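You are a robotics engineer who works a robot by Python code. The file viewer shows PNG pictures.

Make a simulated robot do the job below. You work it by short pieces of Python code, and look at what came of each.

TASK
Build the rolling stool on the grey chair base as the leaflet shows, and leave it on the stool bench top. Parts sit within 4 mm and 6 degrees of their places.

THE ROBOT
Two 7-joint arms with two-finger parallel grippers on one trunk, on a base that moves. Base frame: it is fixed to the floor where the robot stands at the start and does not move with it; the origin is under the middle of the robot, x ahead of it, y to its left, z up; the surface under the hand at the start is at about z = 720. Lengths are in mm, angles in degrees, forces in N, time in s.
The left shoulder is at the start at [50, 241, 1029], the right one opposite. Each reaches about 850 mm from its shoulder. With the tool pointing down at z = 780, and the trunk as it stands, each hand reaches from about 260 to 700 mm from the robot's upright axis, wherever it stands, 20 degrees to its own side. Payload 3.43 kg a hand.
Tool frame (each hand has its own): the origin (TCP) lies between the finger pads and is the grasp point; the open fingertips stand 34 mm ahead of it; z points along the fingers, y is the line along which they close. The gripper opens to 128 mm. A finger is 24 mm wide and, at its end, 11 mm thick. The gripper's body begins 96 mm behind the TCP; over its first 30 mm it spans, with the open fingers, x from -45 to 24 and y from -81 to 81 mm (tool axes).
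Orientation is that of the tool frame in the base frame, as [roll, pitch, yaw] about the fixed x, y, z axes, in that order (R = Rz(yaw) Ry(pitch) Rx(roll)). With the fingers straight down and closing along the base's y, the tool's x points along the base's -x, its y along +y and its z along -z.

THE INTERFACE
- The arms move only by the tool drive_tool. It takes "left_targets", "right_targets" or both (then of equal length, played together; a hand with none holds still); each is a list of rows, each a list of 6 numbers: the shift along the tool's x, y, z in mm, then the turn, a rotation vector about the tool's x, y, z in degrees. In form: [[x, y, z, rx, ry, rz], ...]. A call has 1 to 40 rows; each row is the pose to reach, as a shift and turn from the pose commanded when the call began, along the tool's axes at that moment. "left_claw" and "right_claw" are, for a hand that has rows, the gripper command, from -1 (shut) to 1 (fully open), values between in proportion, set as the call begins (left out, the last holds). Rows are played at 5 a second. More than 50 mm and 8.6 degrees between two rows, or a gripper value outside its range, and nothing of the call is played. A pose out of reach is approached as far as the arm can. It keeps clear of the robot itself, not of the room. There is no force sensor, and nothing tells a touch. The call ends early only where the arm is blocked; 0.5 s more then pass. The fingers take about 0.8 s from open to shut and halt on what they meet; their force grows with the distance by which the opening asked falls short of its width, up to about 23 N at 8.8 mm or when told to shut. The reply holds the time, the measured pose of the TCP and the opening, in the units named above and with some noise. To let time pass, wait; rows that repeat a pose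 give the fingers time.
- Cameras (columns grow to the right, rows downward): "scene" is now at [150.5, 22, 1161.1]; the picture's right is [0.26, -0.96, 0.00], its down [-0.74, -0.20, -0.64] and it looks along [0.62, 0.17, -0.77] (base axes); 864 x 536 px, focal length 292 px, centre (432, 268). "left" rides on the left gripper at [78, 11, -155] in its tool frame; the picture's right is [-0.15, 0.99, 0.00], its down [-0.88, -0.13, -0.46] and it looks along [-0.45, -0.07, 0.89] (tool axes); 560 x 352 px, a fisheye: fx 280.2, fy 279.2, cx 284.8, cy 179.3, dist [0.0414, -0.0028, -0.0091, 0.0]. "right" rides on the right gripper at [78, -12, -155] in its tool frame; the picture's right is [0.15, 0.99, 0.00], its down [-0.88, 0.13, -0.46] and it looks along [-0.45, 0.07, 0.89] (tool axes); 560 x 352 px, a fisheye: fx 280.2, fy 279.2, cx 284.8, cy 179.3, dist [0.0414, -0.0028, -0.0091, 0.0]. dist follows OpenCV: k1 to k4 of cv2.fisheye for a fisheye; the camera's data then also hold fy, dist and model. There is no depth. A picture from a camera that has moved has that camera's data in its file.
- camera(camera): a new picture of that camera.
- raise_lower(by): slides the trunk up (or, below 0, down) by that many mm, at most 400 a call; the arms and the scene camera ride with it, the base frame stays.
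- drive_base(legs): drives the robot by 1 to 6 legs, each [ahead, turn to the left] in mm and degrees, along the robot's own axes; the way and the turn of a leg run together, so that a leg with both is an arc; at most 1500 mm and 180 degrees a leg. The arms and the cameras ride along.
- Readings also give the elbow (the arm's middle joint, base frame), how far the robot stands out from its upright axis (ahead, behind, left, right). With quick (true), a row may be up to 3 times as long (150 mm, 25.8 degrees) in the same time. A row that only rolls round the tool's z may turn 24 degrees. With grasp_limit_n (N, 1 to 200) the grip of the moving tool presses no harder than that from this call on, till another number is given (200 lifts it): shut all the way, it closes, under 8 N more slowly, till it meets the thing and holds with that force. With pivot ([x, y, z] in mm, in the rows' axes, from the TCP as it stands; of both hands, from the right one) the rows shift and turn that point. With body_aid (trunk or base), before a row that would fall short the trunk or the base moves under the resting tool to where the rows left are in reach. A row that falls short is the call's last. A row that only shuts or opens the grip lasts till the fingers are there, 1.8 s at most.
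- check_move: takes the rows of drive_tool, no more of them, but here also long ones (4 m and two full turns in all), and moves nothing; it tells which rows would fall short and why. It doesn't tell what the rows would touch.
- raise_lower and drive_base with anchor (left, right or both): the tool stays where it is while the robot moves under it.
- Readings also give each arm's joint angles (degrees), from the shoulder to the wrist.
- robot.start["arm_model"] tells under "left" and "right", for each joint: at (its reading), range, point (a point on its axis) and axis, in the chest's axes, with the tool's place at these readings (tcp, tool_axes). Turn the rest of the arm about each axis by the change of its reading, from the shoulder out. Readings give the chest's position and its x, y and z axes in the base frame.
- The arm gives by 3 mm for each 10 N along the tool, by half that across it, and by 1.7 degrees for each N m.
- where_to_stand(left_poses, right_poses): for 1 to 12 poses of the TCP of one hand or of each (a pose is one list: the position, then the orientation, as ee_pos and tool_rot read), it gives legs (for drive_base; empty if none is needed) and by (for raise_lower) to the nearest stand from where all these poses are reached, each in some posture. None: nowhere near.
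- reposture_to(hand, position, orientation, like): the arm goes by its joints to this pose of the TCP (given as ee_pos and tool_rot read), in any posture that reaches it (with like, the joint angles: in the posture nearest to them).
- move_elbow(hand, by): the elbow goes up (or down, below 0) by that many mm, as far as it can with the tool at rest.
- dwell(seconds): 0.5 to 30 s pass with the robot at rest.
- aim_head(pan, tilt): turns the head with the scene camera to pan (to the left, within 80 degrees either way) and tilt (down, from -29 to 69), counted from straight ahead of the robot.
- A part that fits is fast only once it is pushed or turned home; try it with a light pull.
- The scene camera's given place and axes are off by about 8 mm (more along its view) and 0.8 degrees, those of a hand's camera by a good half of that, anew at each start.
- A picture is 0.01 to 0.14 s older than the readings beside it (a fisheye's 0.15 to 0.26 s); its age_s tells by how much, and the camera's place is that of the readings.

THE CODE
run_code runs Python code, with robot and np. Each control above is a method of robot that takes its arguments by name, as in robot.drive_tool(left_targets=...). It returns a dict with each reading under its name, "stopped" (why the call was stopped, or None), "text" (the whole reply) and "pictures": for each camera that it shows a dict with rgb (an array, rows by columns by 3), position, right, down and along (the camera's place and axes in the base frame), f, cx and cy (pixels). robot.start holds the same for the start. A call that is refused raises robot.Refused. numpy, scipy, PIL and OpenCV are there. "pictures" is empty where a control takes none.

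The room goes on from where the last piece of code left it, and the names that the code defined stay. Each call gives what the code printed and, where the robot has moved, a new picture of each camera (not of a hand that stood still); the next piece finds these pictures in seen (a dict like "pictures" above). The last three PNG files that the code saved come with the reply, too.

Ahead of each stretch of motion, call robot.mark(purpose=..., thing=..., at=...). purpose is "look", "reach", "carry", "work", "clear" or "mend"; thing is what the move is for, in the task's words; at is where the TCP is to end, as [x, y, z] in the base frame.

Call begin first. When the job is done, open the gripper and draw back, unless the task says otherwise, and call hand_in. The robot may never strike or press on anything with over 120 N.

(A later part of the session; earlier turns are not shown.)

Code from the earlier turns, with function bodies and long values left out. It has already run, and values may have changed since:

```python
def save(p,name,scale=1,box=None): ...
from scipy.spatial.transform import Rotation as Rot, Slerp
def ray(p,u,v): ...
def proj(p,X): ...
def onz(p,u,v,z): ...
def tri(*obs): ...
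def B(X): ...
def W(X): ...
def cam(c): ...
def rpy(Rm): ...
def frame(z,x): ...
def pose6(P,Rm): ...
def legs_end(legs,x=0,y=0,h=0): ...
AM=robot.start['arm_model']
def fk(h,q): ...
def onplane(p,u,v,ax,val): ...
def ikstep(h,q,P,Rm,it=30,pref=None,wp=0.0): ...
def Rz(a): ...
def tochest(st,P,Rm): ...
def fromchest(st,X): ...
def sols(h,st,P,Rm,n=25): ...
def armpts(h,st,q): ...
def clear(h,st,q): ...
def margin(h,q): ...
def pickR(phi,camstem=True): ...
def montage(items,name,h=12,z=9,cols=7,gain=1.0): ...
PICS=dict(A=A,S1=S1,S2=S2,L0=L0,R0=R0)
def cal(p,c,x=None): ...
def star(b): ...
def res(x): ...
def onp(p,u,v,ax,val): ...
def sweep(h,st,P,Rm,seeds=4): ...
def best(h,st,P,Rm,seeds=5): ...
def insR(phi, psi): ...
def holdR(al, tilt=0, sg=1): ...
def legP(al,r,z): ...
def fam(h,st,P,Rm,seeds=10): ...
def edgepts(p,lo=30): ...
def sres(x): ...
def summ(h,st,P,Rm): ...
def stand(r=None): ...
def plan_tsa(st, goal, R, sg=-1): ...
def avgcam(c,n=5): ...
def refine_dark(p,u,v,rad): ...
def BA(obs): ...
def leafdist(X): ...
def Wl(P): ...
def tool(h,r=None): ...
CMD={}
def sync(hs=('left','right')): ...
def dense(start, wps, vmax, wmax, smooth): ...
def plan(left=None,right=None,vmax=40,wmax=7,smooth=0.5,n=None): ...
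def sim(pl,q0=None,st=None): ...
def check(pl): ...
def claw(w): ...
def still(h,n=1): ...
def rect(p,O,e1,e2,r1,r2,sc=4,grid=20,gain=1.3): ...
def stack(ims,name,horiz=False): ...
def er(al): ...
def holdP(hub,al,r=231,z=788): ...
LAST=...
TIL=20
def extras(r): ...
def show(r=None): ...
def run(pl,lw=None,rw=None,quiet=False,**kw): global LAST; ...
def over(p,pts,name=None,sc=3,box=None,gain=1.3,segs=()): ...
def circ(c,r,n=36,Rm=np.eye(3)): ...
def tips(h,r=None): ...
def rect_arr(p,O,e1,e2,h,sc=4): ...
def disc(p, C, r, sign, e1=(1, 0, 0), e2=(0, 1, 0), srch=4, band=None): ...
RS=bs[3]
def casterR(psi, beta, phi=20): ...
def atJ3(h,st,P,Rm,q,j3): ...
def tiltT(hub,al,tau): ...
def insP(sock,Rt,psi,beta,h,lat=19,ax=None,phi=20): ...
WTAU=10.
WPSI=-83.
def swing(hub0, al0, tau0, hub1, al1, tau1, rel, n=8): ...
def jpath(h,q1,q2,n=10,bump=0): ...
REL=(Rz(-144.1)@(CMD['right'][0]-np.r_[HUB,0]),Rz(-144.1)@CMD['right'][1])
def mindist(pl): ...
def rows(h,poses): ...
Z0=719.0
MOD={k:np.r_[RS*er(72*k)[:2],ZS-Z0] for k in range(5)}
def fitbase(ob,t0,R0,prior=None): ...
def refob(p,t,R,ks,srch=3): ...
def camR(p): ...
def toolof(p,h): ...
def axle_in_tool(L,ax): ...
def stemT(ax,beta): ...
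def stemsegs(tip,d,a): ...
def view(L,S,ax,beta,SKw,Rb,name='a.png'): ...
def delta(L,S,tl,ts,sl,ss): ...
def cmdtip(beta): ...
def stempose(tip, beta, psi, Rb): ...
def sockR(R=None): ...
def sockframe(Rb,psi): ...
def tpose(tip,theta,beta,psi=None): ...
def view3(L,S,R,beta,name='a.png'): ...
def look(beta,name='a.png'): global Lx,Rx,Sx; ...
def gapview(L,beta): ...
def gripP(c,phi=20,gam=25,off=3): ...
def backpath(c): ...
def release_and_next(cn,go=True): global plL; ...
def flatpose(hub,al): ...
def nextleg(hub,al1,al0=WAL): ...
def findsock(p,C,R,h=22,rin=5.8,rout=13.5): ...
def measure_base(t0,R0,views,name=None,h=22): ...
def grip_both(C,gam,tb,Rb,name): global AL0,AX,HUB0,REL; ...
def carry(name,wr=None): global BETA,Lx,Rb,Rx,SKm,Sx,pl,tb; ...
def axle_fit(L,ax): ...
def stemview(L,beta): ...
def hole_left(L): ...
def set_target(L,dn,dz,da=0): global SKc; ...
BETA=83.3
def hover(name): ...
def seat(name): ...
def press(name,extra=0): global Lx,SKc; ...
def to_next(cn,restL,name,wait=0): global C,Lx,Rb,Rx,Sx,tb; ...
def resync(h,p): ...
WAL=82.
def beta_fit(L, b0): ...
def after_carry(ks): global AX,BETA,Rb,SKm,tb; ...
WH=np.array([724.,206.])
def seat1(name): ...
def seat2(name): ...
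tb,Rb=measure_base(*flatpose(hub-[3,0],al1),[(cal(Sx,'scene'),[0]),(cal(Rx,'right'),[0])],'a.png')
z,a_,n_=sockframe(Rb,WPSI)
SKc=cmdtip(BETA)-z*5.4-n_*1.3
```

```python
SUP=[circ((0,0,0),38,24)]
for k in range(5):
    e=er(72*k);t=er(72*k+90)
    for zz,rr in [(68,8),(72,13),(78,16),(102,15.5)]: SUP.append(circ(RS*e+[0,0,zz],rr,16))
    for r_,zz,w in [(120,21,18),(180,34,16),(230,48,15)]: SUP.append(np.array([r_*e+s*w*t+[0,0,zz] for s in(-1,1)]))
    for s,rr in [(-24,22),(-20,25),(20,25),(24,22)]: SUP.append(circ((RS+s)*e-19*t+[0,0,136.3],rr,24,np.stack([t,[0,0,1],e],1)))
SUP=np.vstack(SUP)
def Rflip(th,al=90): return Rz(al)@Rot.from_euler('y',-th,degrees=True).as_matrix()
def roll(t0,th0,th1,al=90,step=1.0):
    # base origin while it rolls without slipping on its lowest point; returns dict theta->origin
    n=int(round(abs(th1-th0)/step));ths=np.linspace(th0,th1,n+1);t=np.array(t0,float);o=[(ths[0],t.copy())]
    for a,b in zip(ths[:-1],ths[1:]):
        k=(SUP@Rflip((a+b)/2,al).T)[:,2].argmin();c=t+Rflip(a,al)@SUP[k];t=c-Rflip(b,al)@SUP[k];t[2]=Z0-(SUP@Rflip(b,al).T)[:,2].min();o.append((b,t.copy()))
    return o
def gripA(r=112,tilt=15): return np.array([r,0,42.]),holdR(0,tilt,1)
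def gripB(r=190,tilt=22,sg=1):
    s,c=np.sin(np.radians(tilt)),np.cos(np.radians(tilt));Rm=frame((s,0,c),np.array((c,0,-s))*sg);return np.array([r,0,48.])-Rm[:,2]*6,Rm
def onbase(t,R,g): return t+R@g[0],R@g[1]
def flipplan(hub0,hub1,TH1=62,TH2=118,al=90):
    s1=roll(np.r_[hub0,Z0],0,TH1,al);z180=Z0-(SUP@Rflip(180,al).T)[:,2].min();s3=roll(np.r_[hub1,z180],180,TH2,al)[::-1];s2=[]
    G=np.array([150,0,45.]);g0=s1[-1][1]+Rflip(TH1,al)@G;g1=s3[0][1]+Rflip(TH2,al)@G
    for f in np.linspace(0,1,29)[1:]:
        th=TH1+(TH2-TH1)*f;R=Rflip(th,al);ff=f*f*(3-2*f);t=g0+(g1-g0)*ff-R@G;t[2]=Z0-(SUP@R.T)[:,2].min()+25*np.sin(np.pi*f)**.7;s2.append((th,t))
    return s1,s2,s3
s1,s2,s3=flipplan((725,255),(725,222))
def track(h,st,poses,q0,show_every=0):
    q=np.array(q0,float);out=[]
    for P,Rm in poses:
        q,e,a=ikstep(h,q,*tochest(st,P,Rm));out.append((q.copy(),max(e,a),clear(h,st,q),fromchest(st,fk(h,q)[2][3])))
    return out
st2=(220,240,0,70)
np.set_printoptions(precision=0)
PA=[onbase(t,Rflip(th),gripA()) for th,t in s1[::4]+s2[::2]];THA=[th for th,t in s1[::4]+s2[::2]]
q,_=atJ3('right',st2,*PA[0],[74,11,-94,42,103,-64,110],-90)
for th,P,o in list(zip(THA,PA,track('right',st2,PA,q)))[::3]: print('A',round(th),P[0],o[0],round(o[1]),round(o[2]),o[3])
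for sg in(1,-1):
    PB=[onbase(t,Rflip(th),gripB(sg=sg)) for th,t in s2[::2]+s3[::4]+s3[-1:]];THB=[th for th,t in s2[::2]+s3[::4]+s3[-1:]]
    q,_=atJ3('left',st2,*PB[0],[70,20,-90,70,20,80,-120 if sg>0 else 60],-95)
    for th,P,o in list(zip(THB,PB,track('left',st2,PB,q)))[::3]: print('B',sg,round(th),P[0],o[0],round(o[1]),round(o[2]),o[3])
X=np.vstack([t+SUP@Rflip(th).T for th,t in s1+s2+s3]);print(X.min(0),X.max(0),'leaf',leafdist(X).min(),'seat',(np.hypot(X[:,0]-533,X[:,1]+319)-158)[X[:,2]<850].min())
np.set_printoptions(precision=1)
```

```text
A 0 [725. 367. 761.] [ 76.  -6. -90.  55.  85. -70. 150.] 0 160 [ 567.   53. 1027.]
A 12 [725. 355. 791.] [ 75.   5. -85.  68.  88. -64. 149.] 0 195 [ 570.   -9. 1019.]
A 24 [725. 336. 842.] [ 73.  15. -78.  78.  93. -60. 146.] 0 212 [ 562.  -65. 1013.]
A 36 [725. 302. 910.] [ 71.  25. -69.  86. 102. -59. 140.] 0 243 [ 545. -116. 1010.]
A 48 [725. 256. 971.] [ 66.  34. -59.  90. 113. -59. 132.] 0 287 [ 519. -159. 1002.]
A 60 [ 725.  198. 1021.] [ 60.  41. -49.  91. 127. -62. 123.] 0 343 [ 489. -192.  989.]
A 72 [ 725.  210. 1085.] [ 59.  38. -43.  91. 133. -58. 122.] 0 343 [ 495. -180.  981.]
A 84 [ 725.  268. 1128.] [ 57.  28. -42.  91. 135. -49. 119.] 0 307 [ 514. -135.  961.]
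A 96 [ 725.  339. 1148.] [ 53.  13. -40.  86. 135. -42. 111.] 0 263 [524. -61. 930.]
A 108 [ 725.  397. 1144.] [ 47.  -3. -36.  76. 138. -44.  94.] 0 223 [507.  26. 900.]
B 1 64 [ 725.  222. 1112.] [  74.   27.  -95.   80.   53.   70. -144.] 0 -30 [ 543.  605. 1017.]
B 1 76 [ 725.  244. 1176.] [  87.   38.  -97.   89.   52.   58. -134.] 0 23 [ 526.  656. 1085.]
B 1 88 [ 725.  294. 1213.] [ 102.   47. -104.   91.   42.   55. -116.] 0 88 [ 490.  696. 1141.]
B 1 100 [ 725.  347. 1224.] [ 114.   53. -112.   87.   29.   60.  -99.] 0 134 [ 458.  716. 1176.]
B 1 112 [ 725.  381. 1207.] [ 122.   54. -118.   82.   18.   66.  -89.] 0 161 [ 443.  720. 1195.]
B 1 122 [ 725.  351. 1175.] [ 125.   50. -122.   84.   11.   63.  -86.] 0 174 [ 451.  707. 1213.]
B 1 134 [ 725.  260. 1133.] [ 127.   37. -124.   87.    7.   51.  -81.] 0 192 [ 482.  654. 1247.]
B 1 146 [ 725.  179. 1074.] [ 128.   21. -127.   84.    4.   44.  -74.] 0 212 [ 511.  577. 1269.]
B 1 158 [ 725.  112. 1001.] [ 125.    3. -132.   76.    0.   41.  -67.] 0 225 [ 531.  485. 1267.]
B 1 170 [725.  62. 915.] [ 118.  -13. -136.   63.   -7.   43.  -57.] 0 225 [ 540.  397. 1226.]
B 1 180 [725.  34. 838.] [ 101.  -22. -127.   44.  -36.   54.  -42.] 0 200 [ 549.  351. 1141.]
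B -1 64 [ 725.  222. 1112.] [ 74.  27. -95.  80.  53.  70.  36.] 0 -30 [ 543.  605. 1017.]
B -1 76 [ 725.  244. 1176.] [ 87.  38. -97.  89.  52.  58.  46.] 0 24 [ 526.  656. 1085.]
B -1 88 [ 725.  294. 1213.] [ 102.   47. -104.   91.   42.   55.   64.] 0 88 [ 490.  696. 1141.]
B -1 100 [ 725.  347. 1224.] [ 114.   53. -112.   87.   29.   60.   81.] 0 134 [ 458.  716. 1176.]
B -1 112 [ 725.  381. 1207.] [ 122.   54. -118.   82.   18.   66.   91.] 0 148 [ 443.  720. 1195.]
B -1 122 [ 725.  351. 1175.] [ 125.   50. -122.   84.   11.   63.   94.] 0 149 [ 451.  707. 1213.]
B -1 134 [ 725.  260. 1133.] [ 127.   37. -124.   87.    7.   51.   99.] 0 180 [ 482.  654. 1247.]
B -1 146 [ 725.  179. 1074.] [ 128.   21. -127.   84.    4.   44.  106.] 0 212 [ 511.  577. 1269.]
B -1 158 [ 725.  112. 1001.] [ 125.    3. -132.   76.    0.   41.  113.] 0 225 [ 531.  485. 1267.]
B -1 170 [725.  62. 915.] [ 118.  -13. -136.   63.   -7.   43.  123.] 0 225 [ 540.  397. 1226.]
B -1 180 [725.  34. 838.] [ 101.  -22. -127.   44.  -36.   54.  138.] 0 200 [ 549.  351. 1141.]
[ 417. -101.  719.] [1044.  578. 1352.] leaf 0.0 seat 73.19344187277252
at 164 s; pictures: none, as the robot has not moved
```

```python
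LEGP=np.vstack([SUP]+[np.array([r*er(72*k)+[0,0,zz] for r,zz in [(60,30),(90,34),(120,38),(150,42),(180,47),(210,54),(240,62),(270,72)]]) for k in range(5)])
def evalflip(st2,hub0,hub1,al,TH1,TH2,gA,gB,j3A=-90,j3B=-122,verbose=True):
    s1,s2,s3=flipplan(hub0,hub1,TH1,TH2,al)
    X=np.vstack([t+SUP@Rflip(th,al).T for th,t in s1+s2+s3]);Xr=(X-[st2[0],st2[1],0])@Rz(st2[2])
    print('leaf %.0f seat %.0f chest x %.0f, umin on table %.0f'%(leafdist(X).min(),(np.hypot(X[:,0]-533,X[:,1]+319)-158)[X[:,2]<850].min(),Xr[(Xr[:,2]>900)&(np.abs(Xr[:,1])<300),0].min(),X[X[:,2]<730,0].min()))
    out={}
    for h,g,seq,q0,j3 in [('right',gA,s1[::4]+s2[::2]+s2[-1:],[74,11,-94,42,103,-64,110],j3A),('left',gB,s1[-1:]+s2[::2]+s3[::4]+s3[-1:],[90,25,-120,80,60,80,-130 if gB[1][0,0]>0 else 50],j3B)]:
        Ps=[onbase(t,Rflip(th,al),g) for th,t in seq];q,e=atJ3(h,st2,*Ps[0],q0,j3);tr=track(h,st2,Ps,q);ds=[]
        for (th,t),o in zip(seq,tr):
            Xa,ra=armpts(h,st2,o[0]);Xb=t+LEGP@Rflip(th,al).T;ds.append((np.linalg.norm(Xa[:26,None]-Xb[None],axis=2)-ra[:26,None]).min())
        print(h,'err',round(max(o[1] for o in tr)),'leaf',round(min(o[2] for o in tr)),'margin',round(min(margin(h,o[0]) for o in tr)),'base',round(min(ds)))
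        if verbose:
            for i in (0,len(tr)//2,-1): print('    ',round(seq[i][0]),Ps[i][0].round(),tr[i][0].round(),tr[i][3].round())
    return s1,s2,s3
for st2,al in [((218,205,0,80),100),((218,190,0,110),102)]:
    print(st2,al);evalflip(st2,(728,245),(732,215),al,70,118,gripA(112,15),gripB(185,15,-1))
```

```text
(218, 205, 0, 80) 100
leaf 39 seat 35 chest x 188, umin on table 449
right err 0 leaf 158 margin 8 base 61
     0 [709. 355. 761.] [ 75. -11. -90.  49.  87. -71. 139.] [ 558.   45. 1032.]
     64 [ 742.  167. 1038.] [ 64.  31. -47.  73. 132. -77. 112.] [ 520. -182.  999.]
     118 [ 698.  409. 1118.] [ 46. -15. -36.  56. 149. -61.  78.] [493.  57. 915.]
left err 0 leaf 70 margin 0 base 44
     70 [ 744.  157. 1129.] [  97.   25. -122.   88.   79.   67.   21.] [ 555.  563. 1134.]
     122 [ 709.  345. 1171.] [ 144.   53. -141.   96.   12.   53.   96.] [ 395.  687. 1259.]
     180 [764.  34. 838.] [  92.  -23. -114.   29.  -59.   67.  147.] [ 546.  308. 1110.]
(218, 190, 0, 110) 102
leaf 38 seat 35 chest x 184, umin on table 454
right err 0 leaf 156 margin 6 base 54
     0 [705. 355. 761.] [ 72. -16. -90.  40.  86. -69. 133.] [ 545.   56. 1047.]
     64 [ 744.  168. 1038.] [ 62.  27. -47.  68. 130. -79. 108.] [ 524. -178. 1017.]
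     118 [ 691.  408. 1118.] [ 46. -17. -37.  48. 151. -67.  74.] [491.  53. 949.]
left err 0 leaf 78 margin 0 base 44
     70 [ 747.  157. 1129.] [  93.   27. -122.   87.   77.   68.   18.] [ 552.  556. 1144.]
     122 [ 705.  344. 1171.] [ 143.   58. -142.  100.    8.   50.   95.] [ 385.  688. 1268.]
     180 [770.  36. 838.] [  93.  -23. -130.   31.  -43.   60.  145.] [ 548.  297. 1143.]
at 164 s; pictures: none, as the robot has not moved
```

```python
def legmid(r): return np.interp(r,[50,120,180,230,280],[32,37.5,46.5,58.5,74])
def gripA(r,tilt): Rm=holdR(0,tilt,1);return np.array([r,0,legmid(r)])-Rm[:,2]*8,Rm
def gripB(r,tilt,sg=-1):
    s,c=np.sin(np.radians(tilt)),np.cos(np.radians(tilt));Rm=frame((s,0,c),np.array((c,0,-s))*sg);return np.array([r,0,legmid(r)])-Rm[:,2]*8,Rm
for st2,al,tA,tB,t1 in [((218,215,0,90),100,28,10,70),((218,225,0,100),100,25,15,74)]:
    print(st2,al);evalflip(st2,(725,250),(730,215),al,t1,118,gripA(195,tA),gripB(115,tB,-1),j3B=-115)
```

```text
(218, 215, 0, 90) 100
leaf 39 seat 39 chest x 186, umin on table 447
right err 0 leaf 105 margin 6 base 49
     0 [692. 438. 776.] [ 73. -17. -90.  42.  96. -61. 133.] [ 546.   83. 1035.]
     64 [ 735.  193. 1116.] [ 62.  28. -43.  75. 140. -72. 113.] [ 522. -162. 1003.]
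     118 [ 705.  360. 1181.] [ 43. -16. -28.  63. 154. -62.  80.] [483.  69. 915.]
left err 0 leaf 24 margin 3 base 47
     70 [ 743.  150. 1059.] [  84.   25. -115.   82.   68.   61.   21.] [ 555.  569. 1082.]
     122 [ 699.  392. 1119.] [ 141.   61. -141.   98.   -0.   54.   97.] [ 383.  720. 1236.]
     180 [750. 103. 851.] [ 109.  -20. -142.   50.  -27.   56.  144.] [ 545.  339. 1197.]
(218, 225, 0, 100) 100
leaf 39 seat 36 chest x 186, umin on table 447
right err 0 leaf 105 margin 6 base 29
     0 [692. 439. 776.] [ 73. -17. -90.  42.  93. -63. 134.] [ 545.   94. 1042.]
     68 [ 740.  165. 1134.] [ 62.  31. -40.  73. 142. -76. 113.] [ 517. -165. 1016.]
     118 [ 705.  359. 1181.] [ 42. -13. -29.  65. 152. -62.  82.] [483.  62. 919.]
left err 0 leaf 43 margin 4 base 40
     74 [ 747.  126. 1073.] [  84.   19. -115.   78.   71.   61.   19.] [ 565.  548. 1090.]
     122 [ 699.  392. 1118.] [ 137.   62. -141.  100.    6.   52.   90.] [ 387.  733. 1235.]
     180 [750. 104. 851.] [ 109.  -19. -143.   54.  -23.   49.  141.] [ 547.  356. 1208.]
at 164 s; pictures: none, as the robot has not moved
```

```python
st=stand();z,a_,n_=sockframe(Rb,WPSI)
def robotpose(P,Rm,st=None):
    st=st or stand();return np.r_[st[0],st[1],0]+Rz(st[2])@np.array(P,float),Rz(st[2])@Rm
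PL,RL=robotpose((480,260,1230),frame(er(-80),(0,0,-1)))
P0,R0=tpose(SKc-z*21,0,40)
robot.mark(purpose="clear",thing="fifth caster",at=Wl(PL))
run(plan(left=[(P0,R0)],vmax=4,smooth=0,n=3),lw=70,quiet=True)
wl=[(P0-a_*62+z*4,R0,.6),(P0-a_*130+[0,0,110],R0),(PL,RL)]
pl=plan(left=wl);n=len(pl['left'])
wr=swing(WH,WAL,WTAU,WH,WAL,0,REL,4)[:2]
Pend=np.r_[725,250,788]+232*er(100)
P1,R1=wr[-1];wr.append((Pend,holdR(96,TIL,1),.9))
pr=plan(right=wr,vmax=13,wmax=3)['right'];pl['right']=still('right',4)+pr
m=max(n,len(pl['right']));pl={h:p+[p[-1]]*(m-len(p)) for h,p in pl.items()}
sim(pl);check(pl);print(mindist(pl))
robot.mark(purpose="carry",thing="grey chair base",at=Wl(Pend))
run(pl)
Sx=avgcam('scene',2);save(Sx,'a.png',3,(400,150,830,470))
```

```text
sim left 18 rows; clr 87 margin 18 err 0.0 q [ 118.6   74.7 -118.6   88.6    7.6   68.    89.2]
 sim right 18 rows; clr 62 margin 35 err 0.2 q [ 72.9  18.3 -96.4  66.2  98.3 -63.1 115.3]
 check: every row is in reach
[41, 53, 72, 87, 90, 93, 102, 122, 146, 173, 200, 227, 256, 284, 303, 303, 301, 301]
t 168.8 stop None st [194.7 618.7 -12.  166.3] ["left joints allow a turn about the tool's z of: [270.0, -90.0]", "right joints allow a turn about the tool's z of: [60.0, -280.0]"]
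  left [ 716.4  772.3 1227.8] w 70.5 q [ 113   75 -112   88    5   68   90] el [ 441. 1112. 1226.] clr 165
  right [688.1 472.6 789.8] w 38.5 q [ 72  18 -96  65  98 -63 114] el [ 456.  238. 1103.] clr 68
  err left [-1.9 -0.5 -2.2] [ 0.2  0.1 -0.3]
  err right [ 3.3 -5.9  1.8] [-0.  -0.6  0.1]
at 169 s; pictures: scene, right, left, a.png
```

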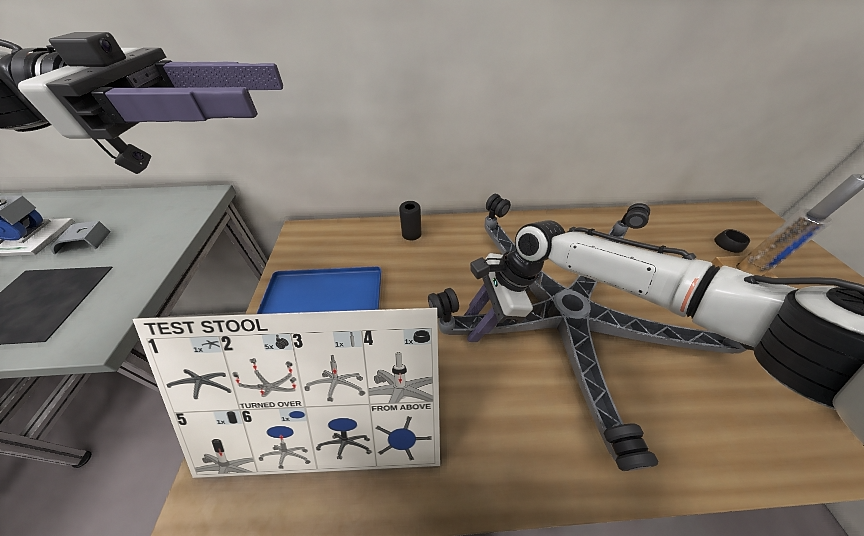

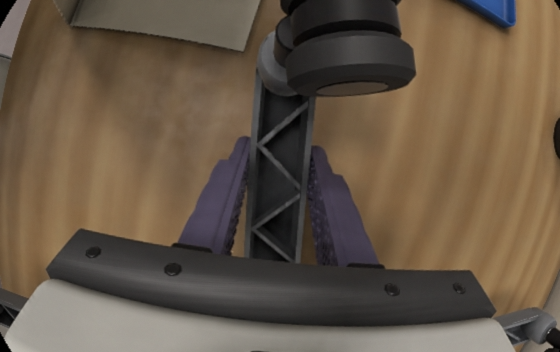

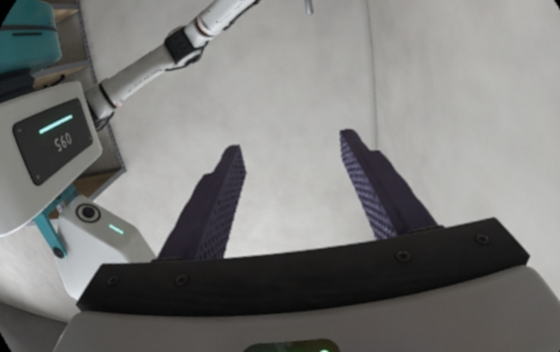

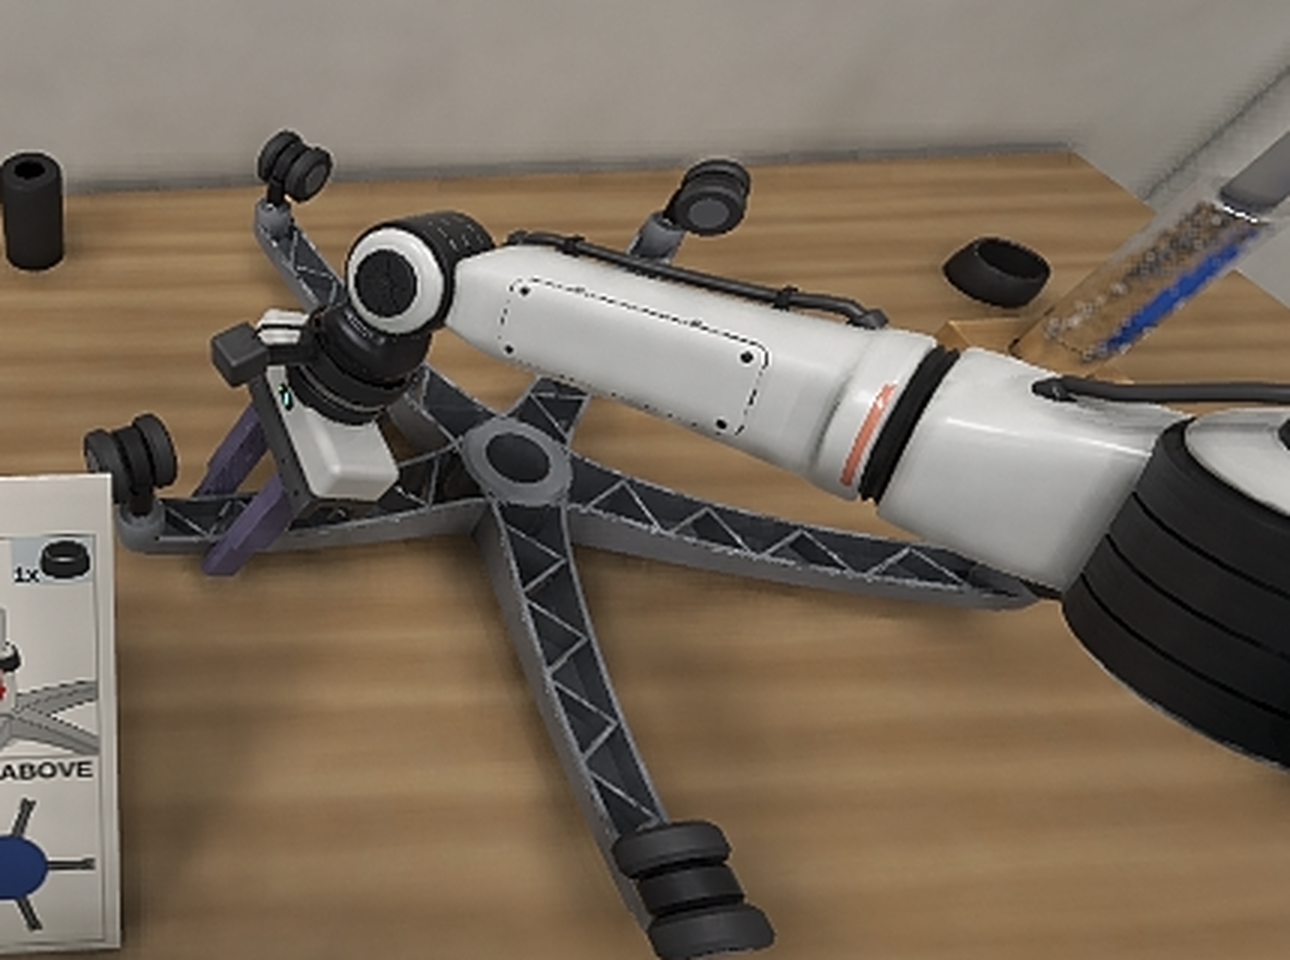

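```python
import inspect
show()
print(stand())
p=cam('scene'); save(p,'s.png',1.5)
```

```text
t 168.8 stop None st [194.7 618.7 -12.  166.3] ["left joints allow a turn about the tool's z of: [270.0, -90.0]", "right joints allow a turn about the tool's z of: [60.0, -280.0]"]
  left [ 716.4  772.3 1227.8] w 70.5 q [ 113   75 -112   88    5   68   90] el [ 441. 1112. 1226.] clr 165
  right [688.1 472.6 789.8] w 38.5 q [ 72  18 -96  65  98 -63 114] el [ 456.  238. 1103.] clr 68
(np.float64(194.74990286424952), np.float64(618.7414042508917), -12.049999999999999, 166.29999999999995)
at 169 s; pictures: s.png
```

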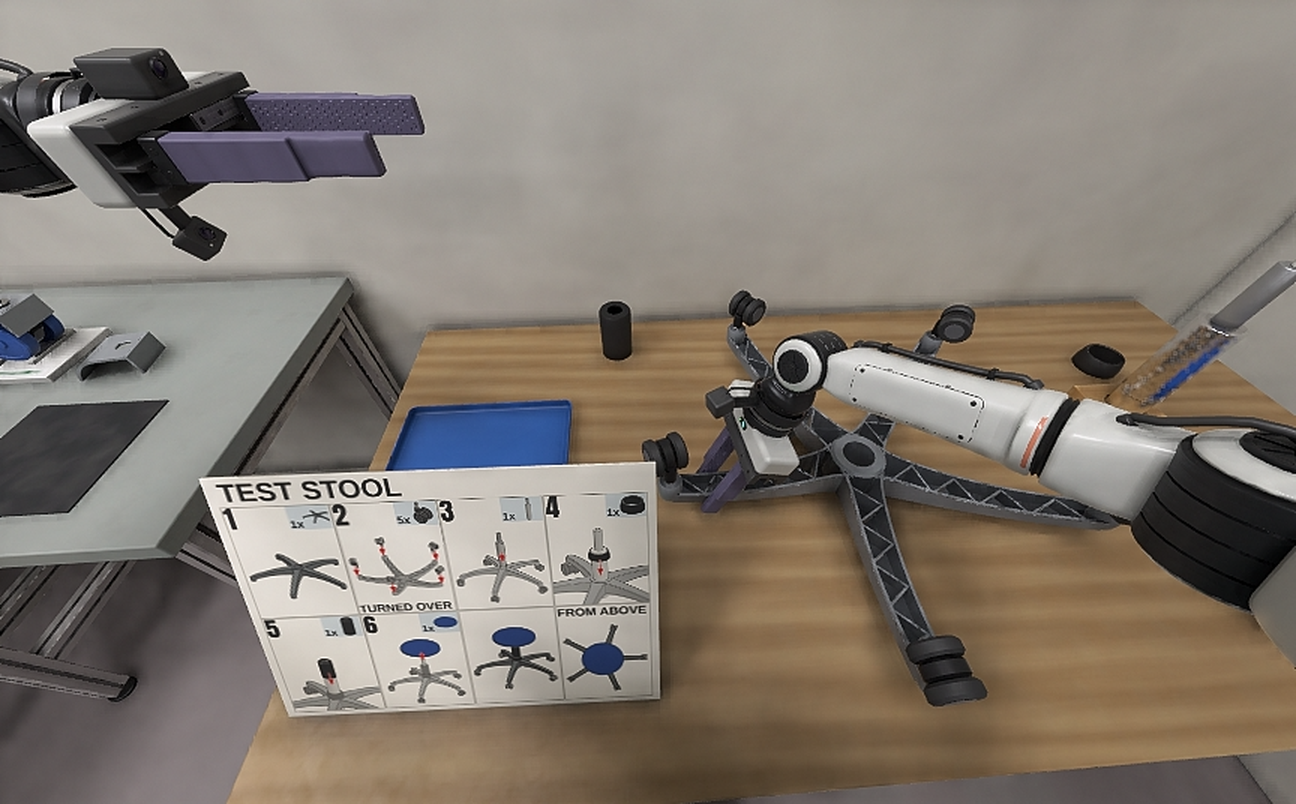

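```python
p=avgcam('scene',6); PICS['S5']=p
save(p,'s.png',5,(125,300,450,485))
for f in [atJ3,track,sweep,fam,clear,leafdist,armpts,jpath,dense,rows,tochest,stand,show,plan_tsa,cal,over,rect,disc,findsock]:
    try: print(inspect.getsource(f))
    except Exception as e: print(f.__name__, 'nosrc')
print(MOD, SUP.shape, LEGP.shape)
```

```text
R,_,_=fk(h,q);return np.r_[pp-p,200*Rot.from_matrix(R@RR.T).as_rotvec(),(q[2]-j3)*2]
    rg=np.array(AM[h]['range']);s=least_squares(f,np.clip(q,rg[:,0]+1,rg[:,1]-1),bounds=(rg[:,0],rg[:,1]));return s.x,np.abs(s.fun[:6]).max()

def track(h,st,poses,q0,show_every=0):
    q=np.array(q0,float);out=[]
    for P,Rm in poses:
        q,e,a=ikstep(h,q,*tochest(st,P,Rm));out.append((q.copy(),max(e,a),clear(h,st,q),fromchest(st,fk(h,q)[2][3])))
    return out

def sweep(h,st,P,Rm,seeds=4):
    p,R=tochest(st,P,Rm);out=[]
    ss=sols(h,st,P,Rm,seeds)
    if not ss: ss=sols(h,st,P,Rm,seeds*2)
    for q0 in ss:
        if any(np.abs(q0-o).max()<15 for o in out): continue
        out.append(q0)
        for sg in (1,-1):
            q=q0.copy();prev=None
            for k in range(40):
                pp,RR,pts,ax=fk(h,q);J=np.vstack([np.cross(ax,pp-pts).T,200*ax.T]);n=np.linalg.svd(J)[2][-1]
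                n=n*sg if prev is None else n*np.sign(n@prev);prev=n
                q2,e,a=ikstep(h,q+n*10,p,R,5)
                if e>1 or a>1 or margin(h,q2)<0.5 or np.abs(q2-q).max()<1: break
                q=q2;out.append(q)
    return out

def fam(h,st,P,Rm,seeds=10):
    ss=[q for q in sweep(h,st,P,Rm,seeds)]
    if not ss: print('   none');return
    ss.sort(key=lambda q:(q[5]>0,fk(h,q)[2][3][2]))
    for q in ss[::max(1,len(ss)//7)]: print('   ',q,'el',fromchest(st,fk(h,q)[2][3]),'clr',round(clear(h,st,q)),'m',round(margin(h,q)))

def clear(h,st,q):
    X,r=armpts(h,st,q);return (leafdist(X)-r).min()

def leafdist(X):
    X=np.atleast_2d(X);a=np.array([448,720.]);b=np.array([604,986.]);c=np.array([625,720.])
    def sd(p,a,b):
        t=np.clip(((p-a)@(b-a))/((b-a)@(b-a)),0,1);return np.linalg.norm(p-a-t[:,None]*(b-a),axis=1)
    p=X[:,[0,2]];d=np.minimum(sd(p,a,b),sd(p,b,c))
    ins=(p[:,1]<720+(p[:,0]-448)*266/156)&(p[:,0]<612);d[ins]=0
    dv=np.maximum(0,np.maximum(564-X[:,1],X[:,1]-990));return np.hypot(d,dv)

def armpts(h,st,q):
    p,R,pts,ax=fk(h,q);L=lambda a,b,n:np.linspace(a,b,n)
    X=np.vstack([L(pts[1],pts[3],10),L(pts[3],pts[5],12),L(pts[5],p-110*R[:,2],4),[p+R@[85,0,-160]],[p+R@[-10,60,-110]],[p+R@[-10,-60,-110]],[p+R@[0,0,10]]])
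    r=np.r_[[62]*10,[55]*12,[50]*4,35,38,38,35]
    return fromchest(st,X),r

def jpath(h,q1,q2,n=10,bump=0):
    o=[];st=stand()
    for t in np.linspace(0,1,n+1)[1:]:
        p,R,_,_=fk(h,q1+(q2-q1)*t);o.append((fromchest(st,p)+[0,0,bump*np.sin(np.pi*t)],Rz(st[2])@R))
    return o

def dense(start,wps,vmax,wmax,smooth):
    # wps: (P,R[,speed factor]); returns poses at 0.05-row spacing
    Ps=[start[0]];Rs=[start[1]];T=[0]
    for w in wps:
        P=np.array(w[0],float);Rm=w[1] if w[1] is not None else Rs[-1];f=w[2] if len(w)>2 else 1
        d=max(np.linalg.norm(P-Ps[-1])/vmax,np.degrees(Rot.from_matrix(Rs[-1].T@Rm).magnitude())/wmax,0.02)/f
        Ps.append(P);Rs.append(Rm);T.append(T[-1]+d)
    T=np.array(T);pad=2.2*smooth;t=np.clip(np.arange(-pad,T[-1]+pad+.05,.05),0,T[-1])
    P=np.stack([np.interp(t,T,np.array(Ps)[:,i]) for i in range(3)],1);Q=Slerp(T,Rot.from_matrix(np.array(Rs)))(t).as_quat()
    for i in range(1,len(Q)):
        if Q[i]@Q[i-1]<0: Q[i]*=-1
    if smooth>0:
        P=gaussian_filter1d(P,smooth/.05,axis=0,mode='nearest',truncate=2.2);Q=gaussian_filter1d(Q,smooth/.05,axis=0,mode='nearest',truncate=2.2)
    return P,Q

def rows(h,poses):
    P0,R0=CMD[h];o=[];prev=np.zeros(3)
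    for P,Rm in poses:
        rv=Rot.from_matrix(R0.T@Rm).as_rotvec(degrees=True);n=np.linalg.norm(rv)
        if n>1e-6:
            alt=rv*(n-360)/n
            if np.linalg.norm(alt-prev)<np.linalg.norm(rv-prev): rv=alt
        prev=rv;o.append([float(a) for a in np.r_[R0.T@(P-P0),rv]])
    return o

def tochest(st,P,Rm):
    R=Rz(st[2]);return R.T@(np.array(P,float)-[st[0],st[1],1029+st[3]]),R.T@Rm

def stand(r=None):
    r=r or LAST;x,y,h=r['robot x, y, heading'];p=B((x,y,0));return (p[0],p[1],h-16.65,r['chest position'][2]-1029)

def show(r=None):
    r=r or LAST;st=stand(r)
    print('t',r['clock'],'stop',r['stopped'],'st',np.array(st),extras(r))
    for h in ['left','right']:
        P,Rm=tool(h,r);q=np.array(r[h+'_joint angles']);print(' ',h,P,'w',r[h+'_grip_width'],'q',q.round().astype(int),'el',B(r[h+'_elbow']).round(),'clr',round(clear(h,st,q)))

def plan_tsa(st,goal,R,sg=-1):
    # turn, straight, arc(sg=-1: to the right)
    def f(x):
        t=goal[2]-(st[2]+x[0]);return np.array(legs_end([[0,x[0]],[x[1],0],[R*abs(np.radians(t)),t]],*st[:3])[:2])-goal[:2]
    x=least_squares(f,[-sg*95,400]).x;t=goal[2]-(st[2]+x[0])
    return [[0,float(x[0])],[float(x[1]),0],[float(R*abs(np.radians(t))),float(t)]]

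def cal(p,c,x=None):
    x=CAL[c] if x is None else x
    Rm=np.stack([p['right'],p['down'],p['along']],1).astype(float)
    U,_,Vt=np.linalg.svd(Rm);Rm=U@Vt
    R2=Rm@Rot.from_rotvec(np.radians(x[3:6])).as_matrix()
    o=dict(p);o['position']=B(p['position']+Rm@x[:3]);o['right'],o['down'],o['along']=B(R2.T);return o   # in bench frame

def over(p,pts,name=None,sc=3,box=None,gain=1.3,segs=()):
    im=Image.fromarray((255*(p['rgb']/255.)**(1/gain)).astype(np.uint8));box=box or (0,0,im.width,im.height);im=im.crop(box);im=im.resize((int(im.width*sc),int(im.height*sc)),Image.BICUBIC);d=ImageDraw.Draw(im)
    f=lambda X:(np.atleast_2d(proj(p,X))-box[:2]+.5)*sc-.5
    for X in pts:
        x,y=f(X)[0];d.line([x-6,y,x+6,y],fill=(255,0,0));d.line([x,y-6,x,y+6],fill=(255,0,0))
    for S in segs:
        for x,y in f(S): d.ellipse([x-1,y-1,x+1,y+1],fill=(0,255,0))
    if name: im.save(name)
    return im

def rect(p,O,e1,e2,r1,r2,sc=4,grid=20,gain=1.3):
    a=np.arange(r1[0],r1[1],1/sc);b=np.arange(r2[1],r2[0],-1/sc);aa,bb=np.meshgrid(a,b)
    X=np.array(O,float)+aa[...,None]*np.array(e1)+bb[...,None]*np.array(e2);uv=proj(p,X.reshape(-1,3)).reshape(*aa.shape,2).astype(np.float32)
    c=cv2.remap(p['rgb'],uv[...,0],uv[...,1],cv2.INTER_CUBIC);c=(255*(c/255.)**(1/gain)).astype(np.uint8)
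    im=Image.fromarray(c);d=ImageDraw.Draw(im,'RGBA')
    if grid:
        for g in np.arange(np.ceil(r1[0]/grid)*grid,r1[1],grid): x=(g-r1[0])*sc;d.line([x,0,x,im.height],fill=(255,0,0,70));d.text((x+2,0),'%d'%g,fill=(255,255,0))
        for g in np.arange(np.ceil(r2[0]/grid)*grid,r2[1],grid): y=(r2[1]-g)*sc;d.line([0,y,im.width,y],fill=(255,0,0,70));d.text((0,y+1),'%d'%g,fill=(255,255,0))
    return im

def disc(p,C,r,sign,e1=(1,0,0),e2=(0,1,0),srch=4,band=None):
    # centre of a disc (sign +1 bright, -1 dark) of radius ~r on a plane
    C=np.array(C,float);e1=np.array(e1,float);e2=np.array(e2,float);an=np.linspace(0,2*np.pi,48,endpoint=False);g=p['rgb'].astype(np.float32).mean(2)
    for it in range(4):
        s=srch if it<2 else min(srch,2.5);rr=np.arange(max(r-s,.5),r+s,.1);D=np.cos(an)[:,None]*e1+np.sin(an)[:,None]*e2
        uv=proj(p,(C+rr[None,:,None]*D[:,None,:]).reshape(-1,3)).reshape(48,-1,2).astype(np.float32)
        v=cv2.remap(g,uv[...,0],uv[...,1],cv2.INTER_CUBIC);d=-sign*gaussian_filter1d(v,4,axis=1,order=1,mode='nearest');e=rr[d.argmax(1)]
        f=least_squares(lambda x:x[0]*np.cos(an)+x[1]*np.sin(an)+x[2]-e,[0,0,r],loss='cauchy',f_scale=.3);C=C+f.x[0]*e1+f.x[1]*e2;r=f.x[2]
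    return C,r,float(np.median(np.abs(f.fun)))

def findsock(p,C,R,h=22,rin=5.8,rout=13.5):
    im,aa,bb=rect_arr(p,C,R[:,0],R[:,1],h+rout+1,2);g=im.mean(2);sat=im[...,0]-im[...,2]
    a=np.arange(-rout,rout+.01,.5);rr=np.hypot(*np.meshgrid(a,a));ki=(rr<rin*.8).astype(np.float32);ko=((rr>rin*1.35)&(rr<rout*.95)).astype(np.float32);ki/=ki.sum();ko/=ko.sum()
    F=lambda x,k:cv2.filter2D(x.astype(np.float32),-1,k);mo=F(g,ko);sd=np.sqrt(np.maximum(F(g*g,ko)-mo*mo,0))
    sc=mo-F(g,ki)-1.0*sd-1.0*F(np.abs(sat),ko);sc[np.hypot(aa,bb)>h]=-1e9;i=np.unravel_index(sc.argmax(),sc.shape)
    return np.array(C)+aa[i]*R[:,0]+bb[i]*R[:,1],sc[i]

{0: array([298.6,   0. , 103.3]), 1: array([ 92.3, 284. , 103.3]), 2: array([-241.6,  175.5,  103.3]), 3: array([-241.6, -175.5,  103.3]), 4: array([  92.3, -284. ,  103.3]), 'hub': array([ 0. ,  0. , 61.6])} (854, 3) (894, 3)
at 169 s; pictures: s.png
```

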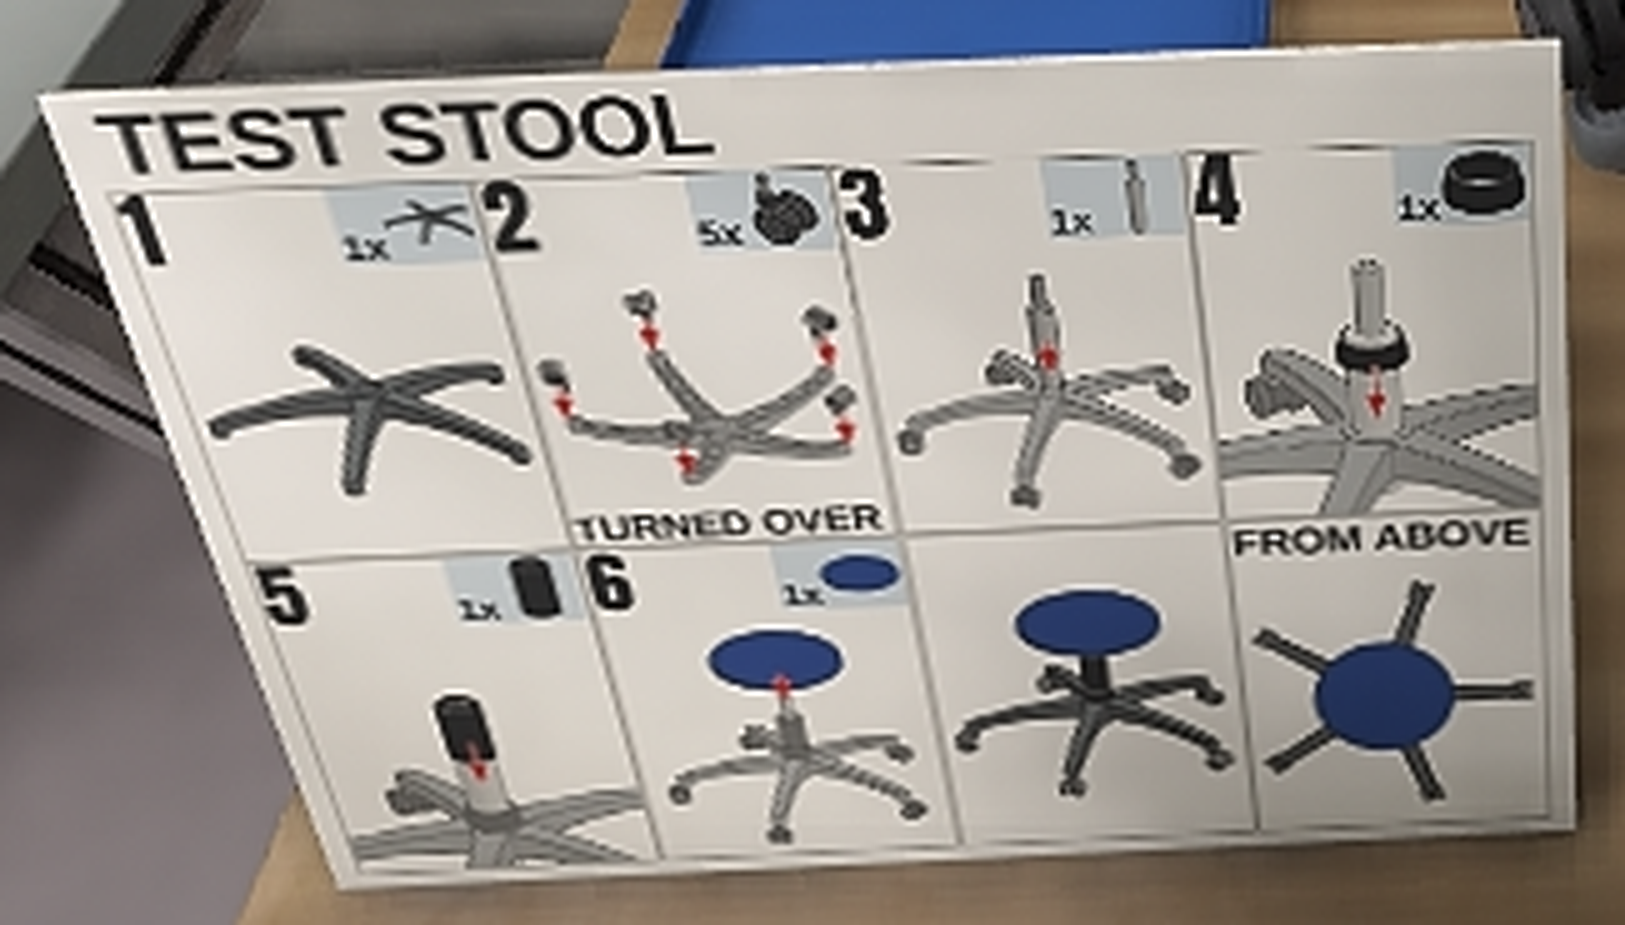

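```python
P0,R0_=CMD['right']
Pt,Rt=robotpose((470,100,1075),holdR(100,28,1))
print(P0,Pt)
plr=plan(right=[(P0-R0_[:,2]*70,R0_,0.7),(P0-R0_[:,2]*130+[0,0,40],R0_),(Pt,Rt)])
sim(plr);check(plr)
legs=[[-175,77],[-365,0],[0,-65],[250,0]]
print(legs_end(legs,*stand()[:3]))
print(LAST['text'])
```

```text
[684.7 478.5 788. ] [ 675.3  618.4 1075. ]
 sim right 13 rows; clr 50 margin 26 err 0.1 q [ 97.2   9.8 -83.9  76.3 110.5 -75.2 146.4]
 check: every row is in reach
(np.float64(145.05137211728498), np.float64(215.64253654719198), -0.04999999999999716)
clock: 168.8
left_ee_pos: [465.1, 945.2, 1227.8]
left_tool_rot: [-164.7, 89.8, 119.6]
left_grip_width: 70.5
left_joint angles: [112.8, 74.9, -112.0, 88.0, 5.4, 68.4, 90.4]
left_elbow: [104.0, 1192.0, 1226.3]
right_ee_pos: [523.8, 649.9, 789.8]
right_tool_rot: [179.4, -19.9, 112.9]
right_grip_width: 38.5
right_joint angles: [72.5, 18.0, -95.8, 64.8, 97.9, -63.1, 114.0]
right_elbow: [368.3, 358.5, 1103.3]
left joints allow a turn about the tool's z of: [270.0, -90.0]
right joints allow a turn about the tool's z of: [60.0, -280.0]
trunk travel left (down, up): [-366.0, 35.0]
robot x, y, heading: [9.3, 648.6, 4.6]
stands out: [598.0, 280.0, 592.0, 384.0]
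chest position: [7.3, 645.9, 1195.3]
chest axes: [[0.9967, 0.0813, -0.0002], [-0.0813, 0.9967, 0.0002], [0.0002, -0.0002, 1.0]]
head pan, tilt: [8.1, 48.0]
at 169 s; pictures: scene
```

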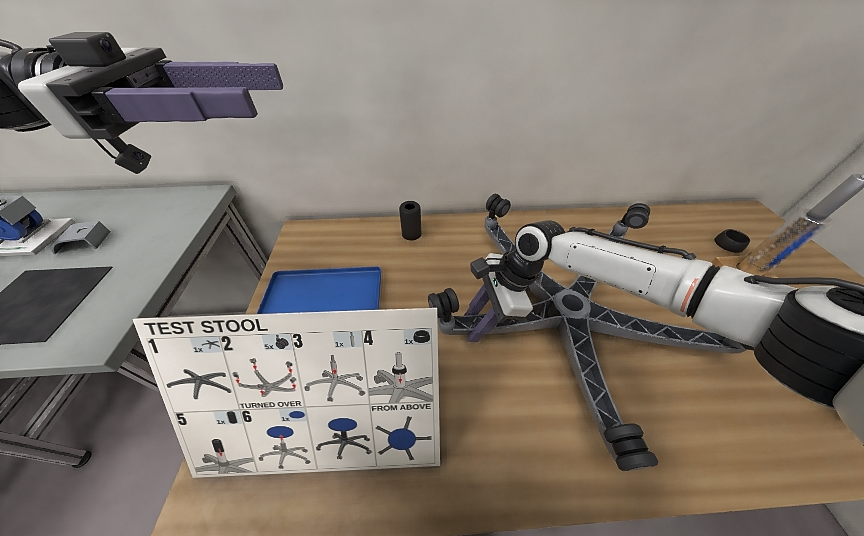

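```python
robot.mark(purpose='clear',thing='grey chair base',at=Wl(Pt))
run(still('right',1),rw=72,quiet=True)
run(plr)
p=cam('scene'); PICS['S6']=avgcam('scene',4)
```

```text
Traceback (most recent call last):
  File "code88", line 2, in <module>
    run(still('right',1),rw=72,quiet=True)
    ~~~^^^^^^^^^^^^^^^^^^^^^^^^^^^^^^^^^^^
  File "code29", line 14, in run
    a={h+'_targets':rows(h,p) for h,p in pl.items()}
                                         ^^^^^^^^
AttributeError: 'list' object has no attribute 'items'
at 169 s; pictures: none, as the robot has not moved
```

```python
robot.mark(purpose='clear',thing='grey chair base',at=Wl(Pt))
run({'right':still('right',1)},rw=72,quiet=True)
run(plr)
PICS['S6']=avgcam('scene',4)
```

```text
t 172.6 stop None st [194.7 618.7 -12.  165.9] ["right joints allow a turn about the tool's z of: [30.0, -320.0]"]
  left [ 716.3  772.2 1228. ] w 70.5 q [ 113   75 -112   88    5   68   91] el [ 446. 1110. 1225.] clr 166
  right [ 679.   616.5 1074.8] w 71.7 q [ 97   9 -84  74 110 -76 146] el [ 484.  278. 1233.] clr 76
  err right [ 3.7 -1.9 -0.2] [ 0.   0.2 -0.1]
at 173 s; pictures: scene, right, left
```

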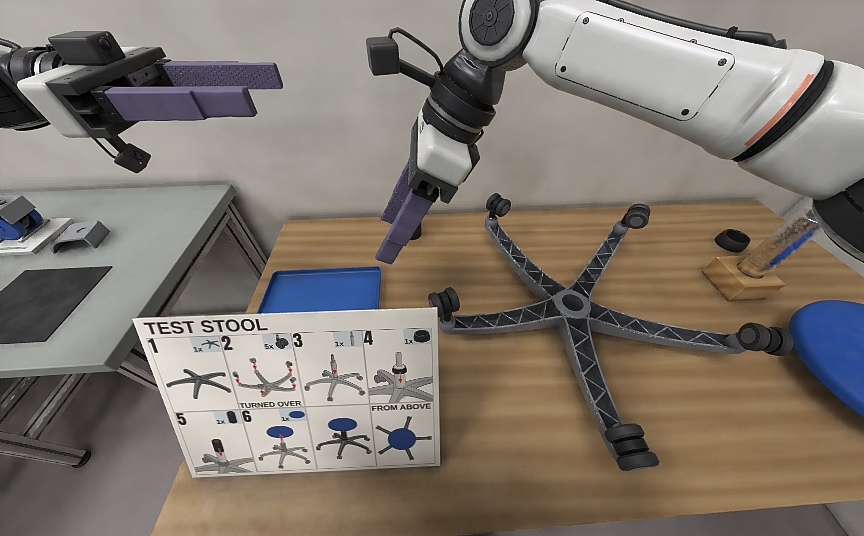

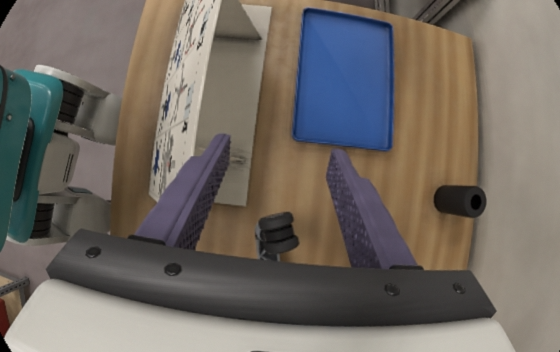

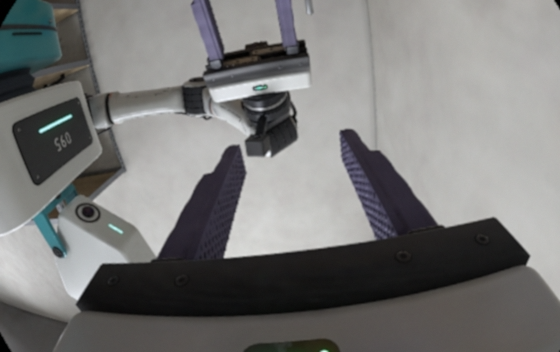

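```python
p=cal(PICS['S6'],'scene')
C,sc=findsock(p,np.array([727,245,780.6]),np.eye(3),22,23.5,36);C,r,q=disc(p,C,23.5,-1,srch=2.5);print(C,r,q,sc)
t,R=flatpose(C[:2],100)
over(p,[t+R@m for m in MOD.values()],'s.png',3,(400,170,830,490),segs=[t+SUP@R.T])
rr=cal(seen['right'],'right'); PICS['R6']=seen['right']
```

```text
[728.9 245.2 780.6] 23.275997248946613 0.23264537201980318 56.151222
at 173 s; pictures: s.png
```

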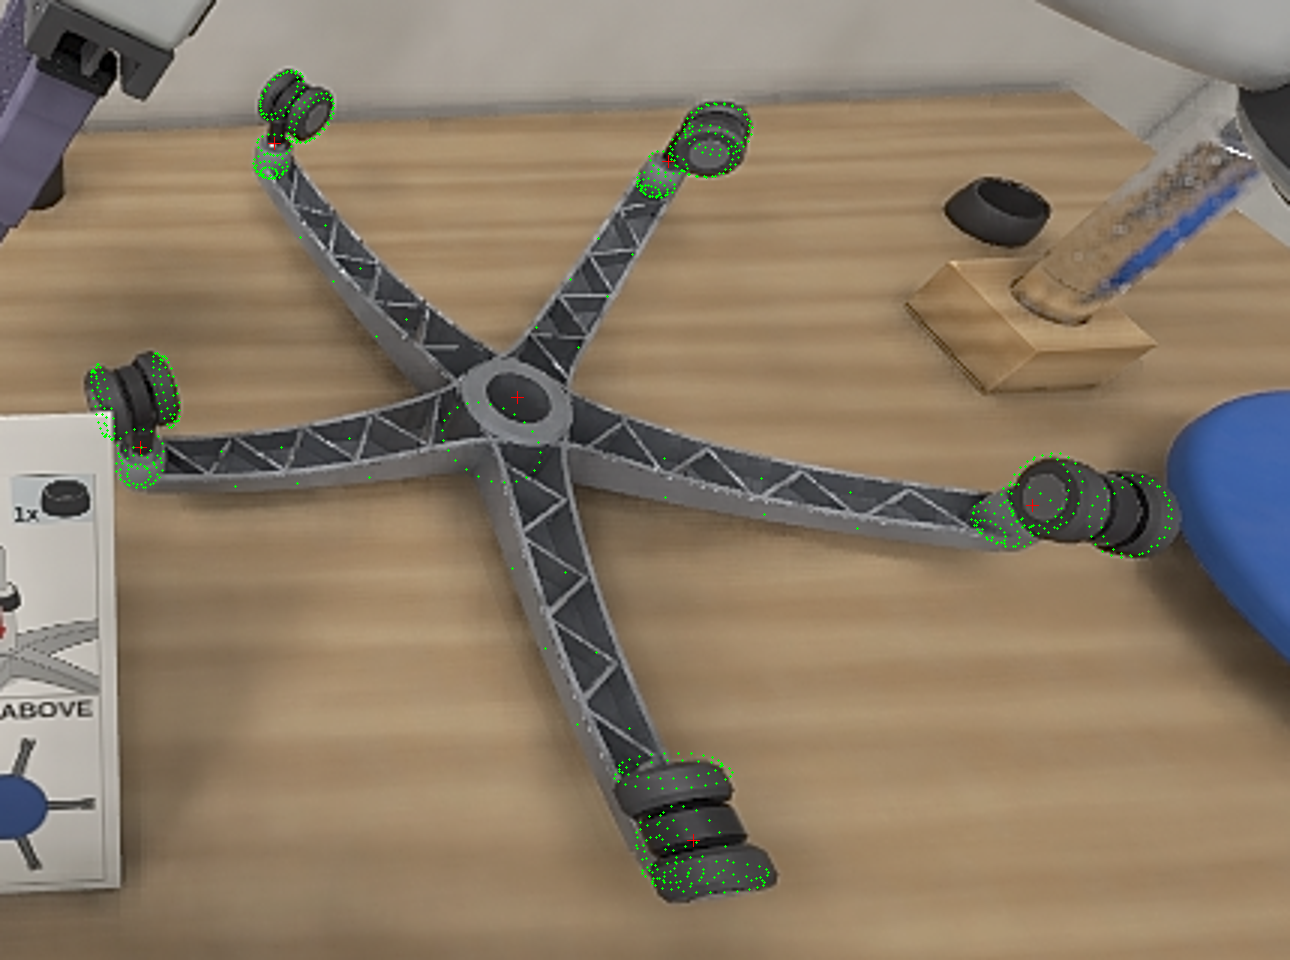

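```python
for st2 in [(218,215,0,90),(222,235,0,90),(222,195,0,90),(222,215,0,120),(222,215,0,60)]:
    print(st2)
    evalflip(st2,(729,245),(730,215),100,70,118,gripA(195,28),gripB(115,10,-1),j3B=-115,verbose=(st2[3]==90 and st2[1]==215))
print(AM['left']['range'],AM['right']['range'])
```

```text
(218, 215, 0, 90)
leaf 39 seat 36 chest x 186, umin on table 447
right err 0 leaf 111 margin 7 base 46
     0 [696. 433. 776.] [ 73. -16. -90.  42.  96. -61. 133.] [ 548.   80. 1035.]
     64 [ 739.  188. 1116.] [ 63.  29. -43.  74. 141. -73. 112.] [ 523. -163. 1006.]
     118 [ 705.  360. 1181.] [ 43. -16. -29.  63. 154. -62.  80.] [483.  68. 915.]
left err 0 leaf 28 margin 3 base 47
     70 [ 747.  145. 1059.] [  84.   24. -115.   81.   68.   61.   21.] [ 557.  563. 1081.]
     122 [ 699.  392. 1119.] [ 141.   61. -141.   98.   -0.   54.   97.] [ 383.  720. 1236.]
     180 [750. 103. 851.] [ 109.  -20. -142.   50.  -26.   56.  144.] [ 545.  339. 1197.]
(222, 235, 0, 90)
leaf 39 seat 36 chest x 182, umin on table 447
right err 0 leaf 111 margin 10 base 36
left err 0 leaf 23 margin 1 base 47
(222, 195, 0, 90)
leaf 39 seat 36 chest x 182, umin on table 447
right err 0 leaf 111 margin 2 base 56
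left err 0 leaf 30 margin 4 base 47
(222, 215, 0, 120)
leaf 39 seat 36 chest x 182, umin on table 447
right err 0 leaf 111 margin 6 base 42
left err 0 leaf 35 margin 3 base 47
(222, 215, 0, 60)
leaf 39 seat 36 chest x 182, umin on table 447
right err 0 leaf 111 margin 7 base 53
left err 0 leaf 17 margin 3 base 47
[[-66.0, 170.0], [-23.0, 147.0], [-147.0, 147.0], [2.0, 144.0], [-164.0, 164.0], [-115.0, 115.0], [-172.0, 172.0]] [[-66.0, 170.0], [-23.0, 147.0], [-147.0, 147.0], [2.0, 144.0], [-164.0, 164.0], [-115.0, 115.0], [-172.0, 172.0]]
at 173 s; pictures: none, as the robot has not moved
```

```python
Pe,_=robotpose((470,100,1075),np.eye(3),(220,215,0,166))
robot.mark(purpose='reach',thing='grey chair base',at=Wl(Pe))
LAST=robot.drive_base(legs=[[-175,77],[-365,0]]);sync();show()
```

```text
t 178.1 stop None st [-98.1 206.6  66.3 165.6] []
  left [-146.4  752.9 1230.8] w 70.5 q [ 113   75 -112   88    5   68   90] el [-533.  557. 1225.] clr 724
  right [  -1.6  684.2 1076.2] w 71.7 q [ 97   9 -84  75 110 -76 146] el [ 289.  428. 1233.] clr 359
at 178 s; pictures: scene, right, left
```

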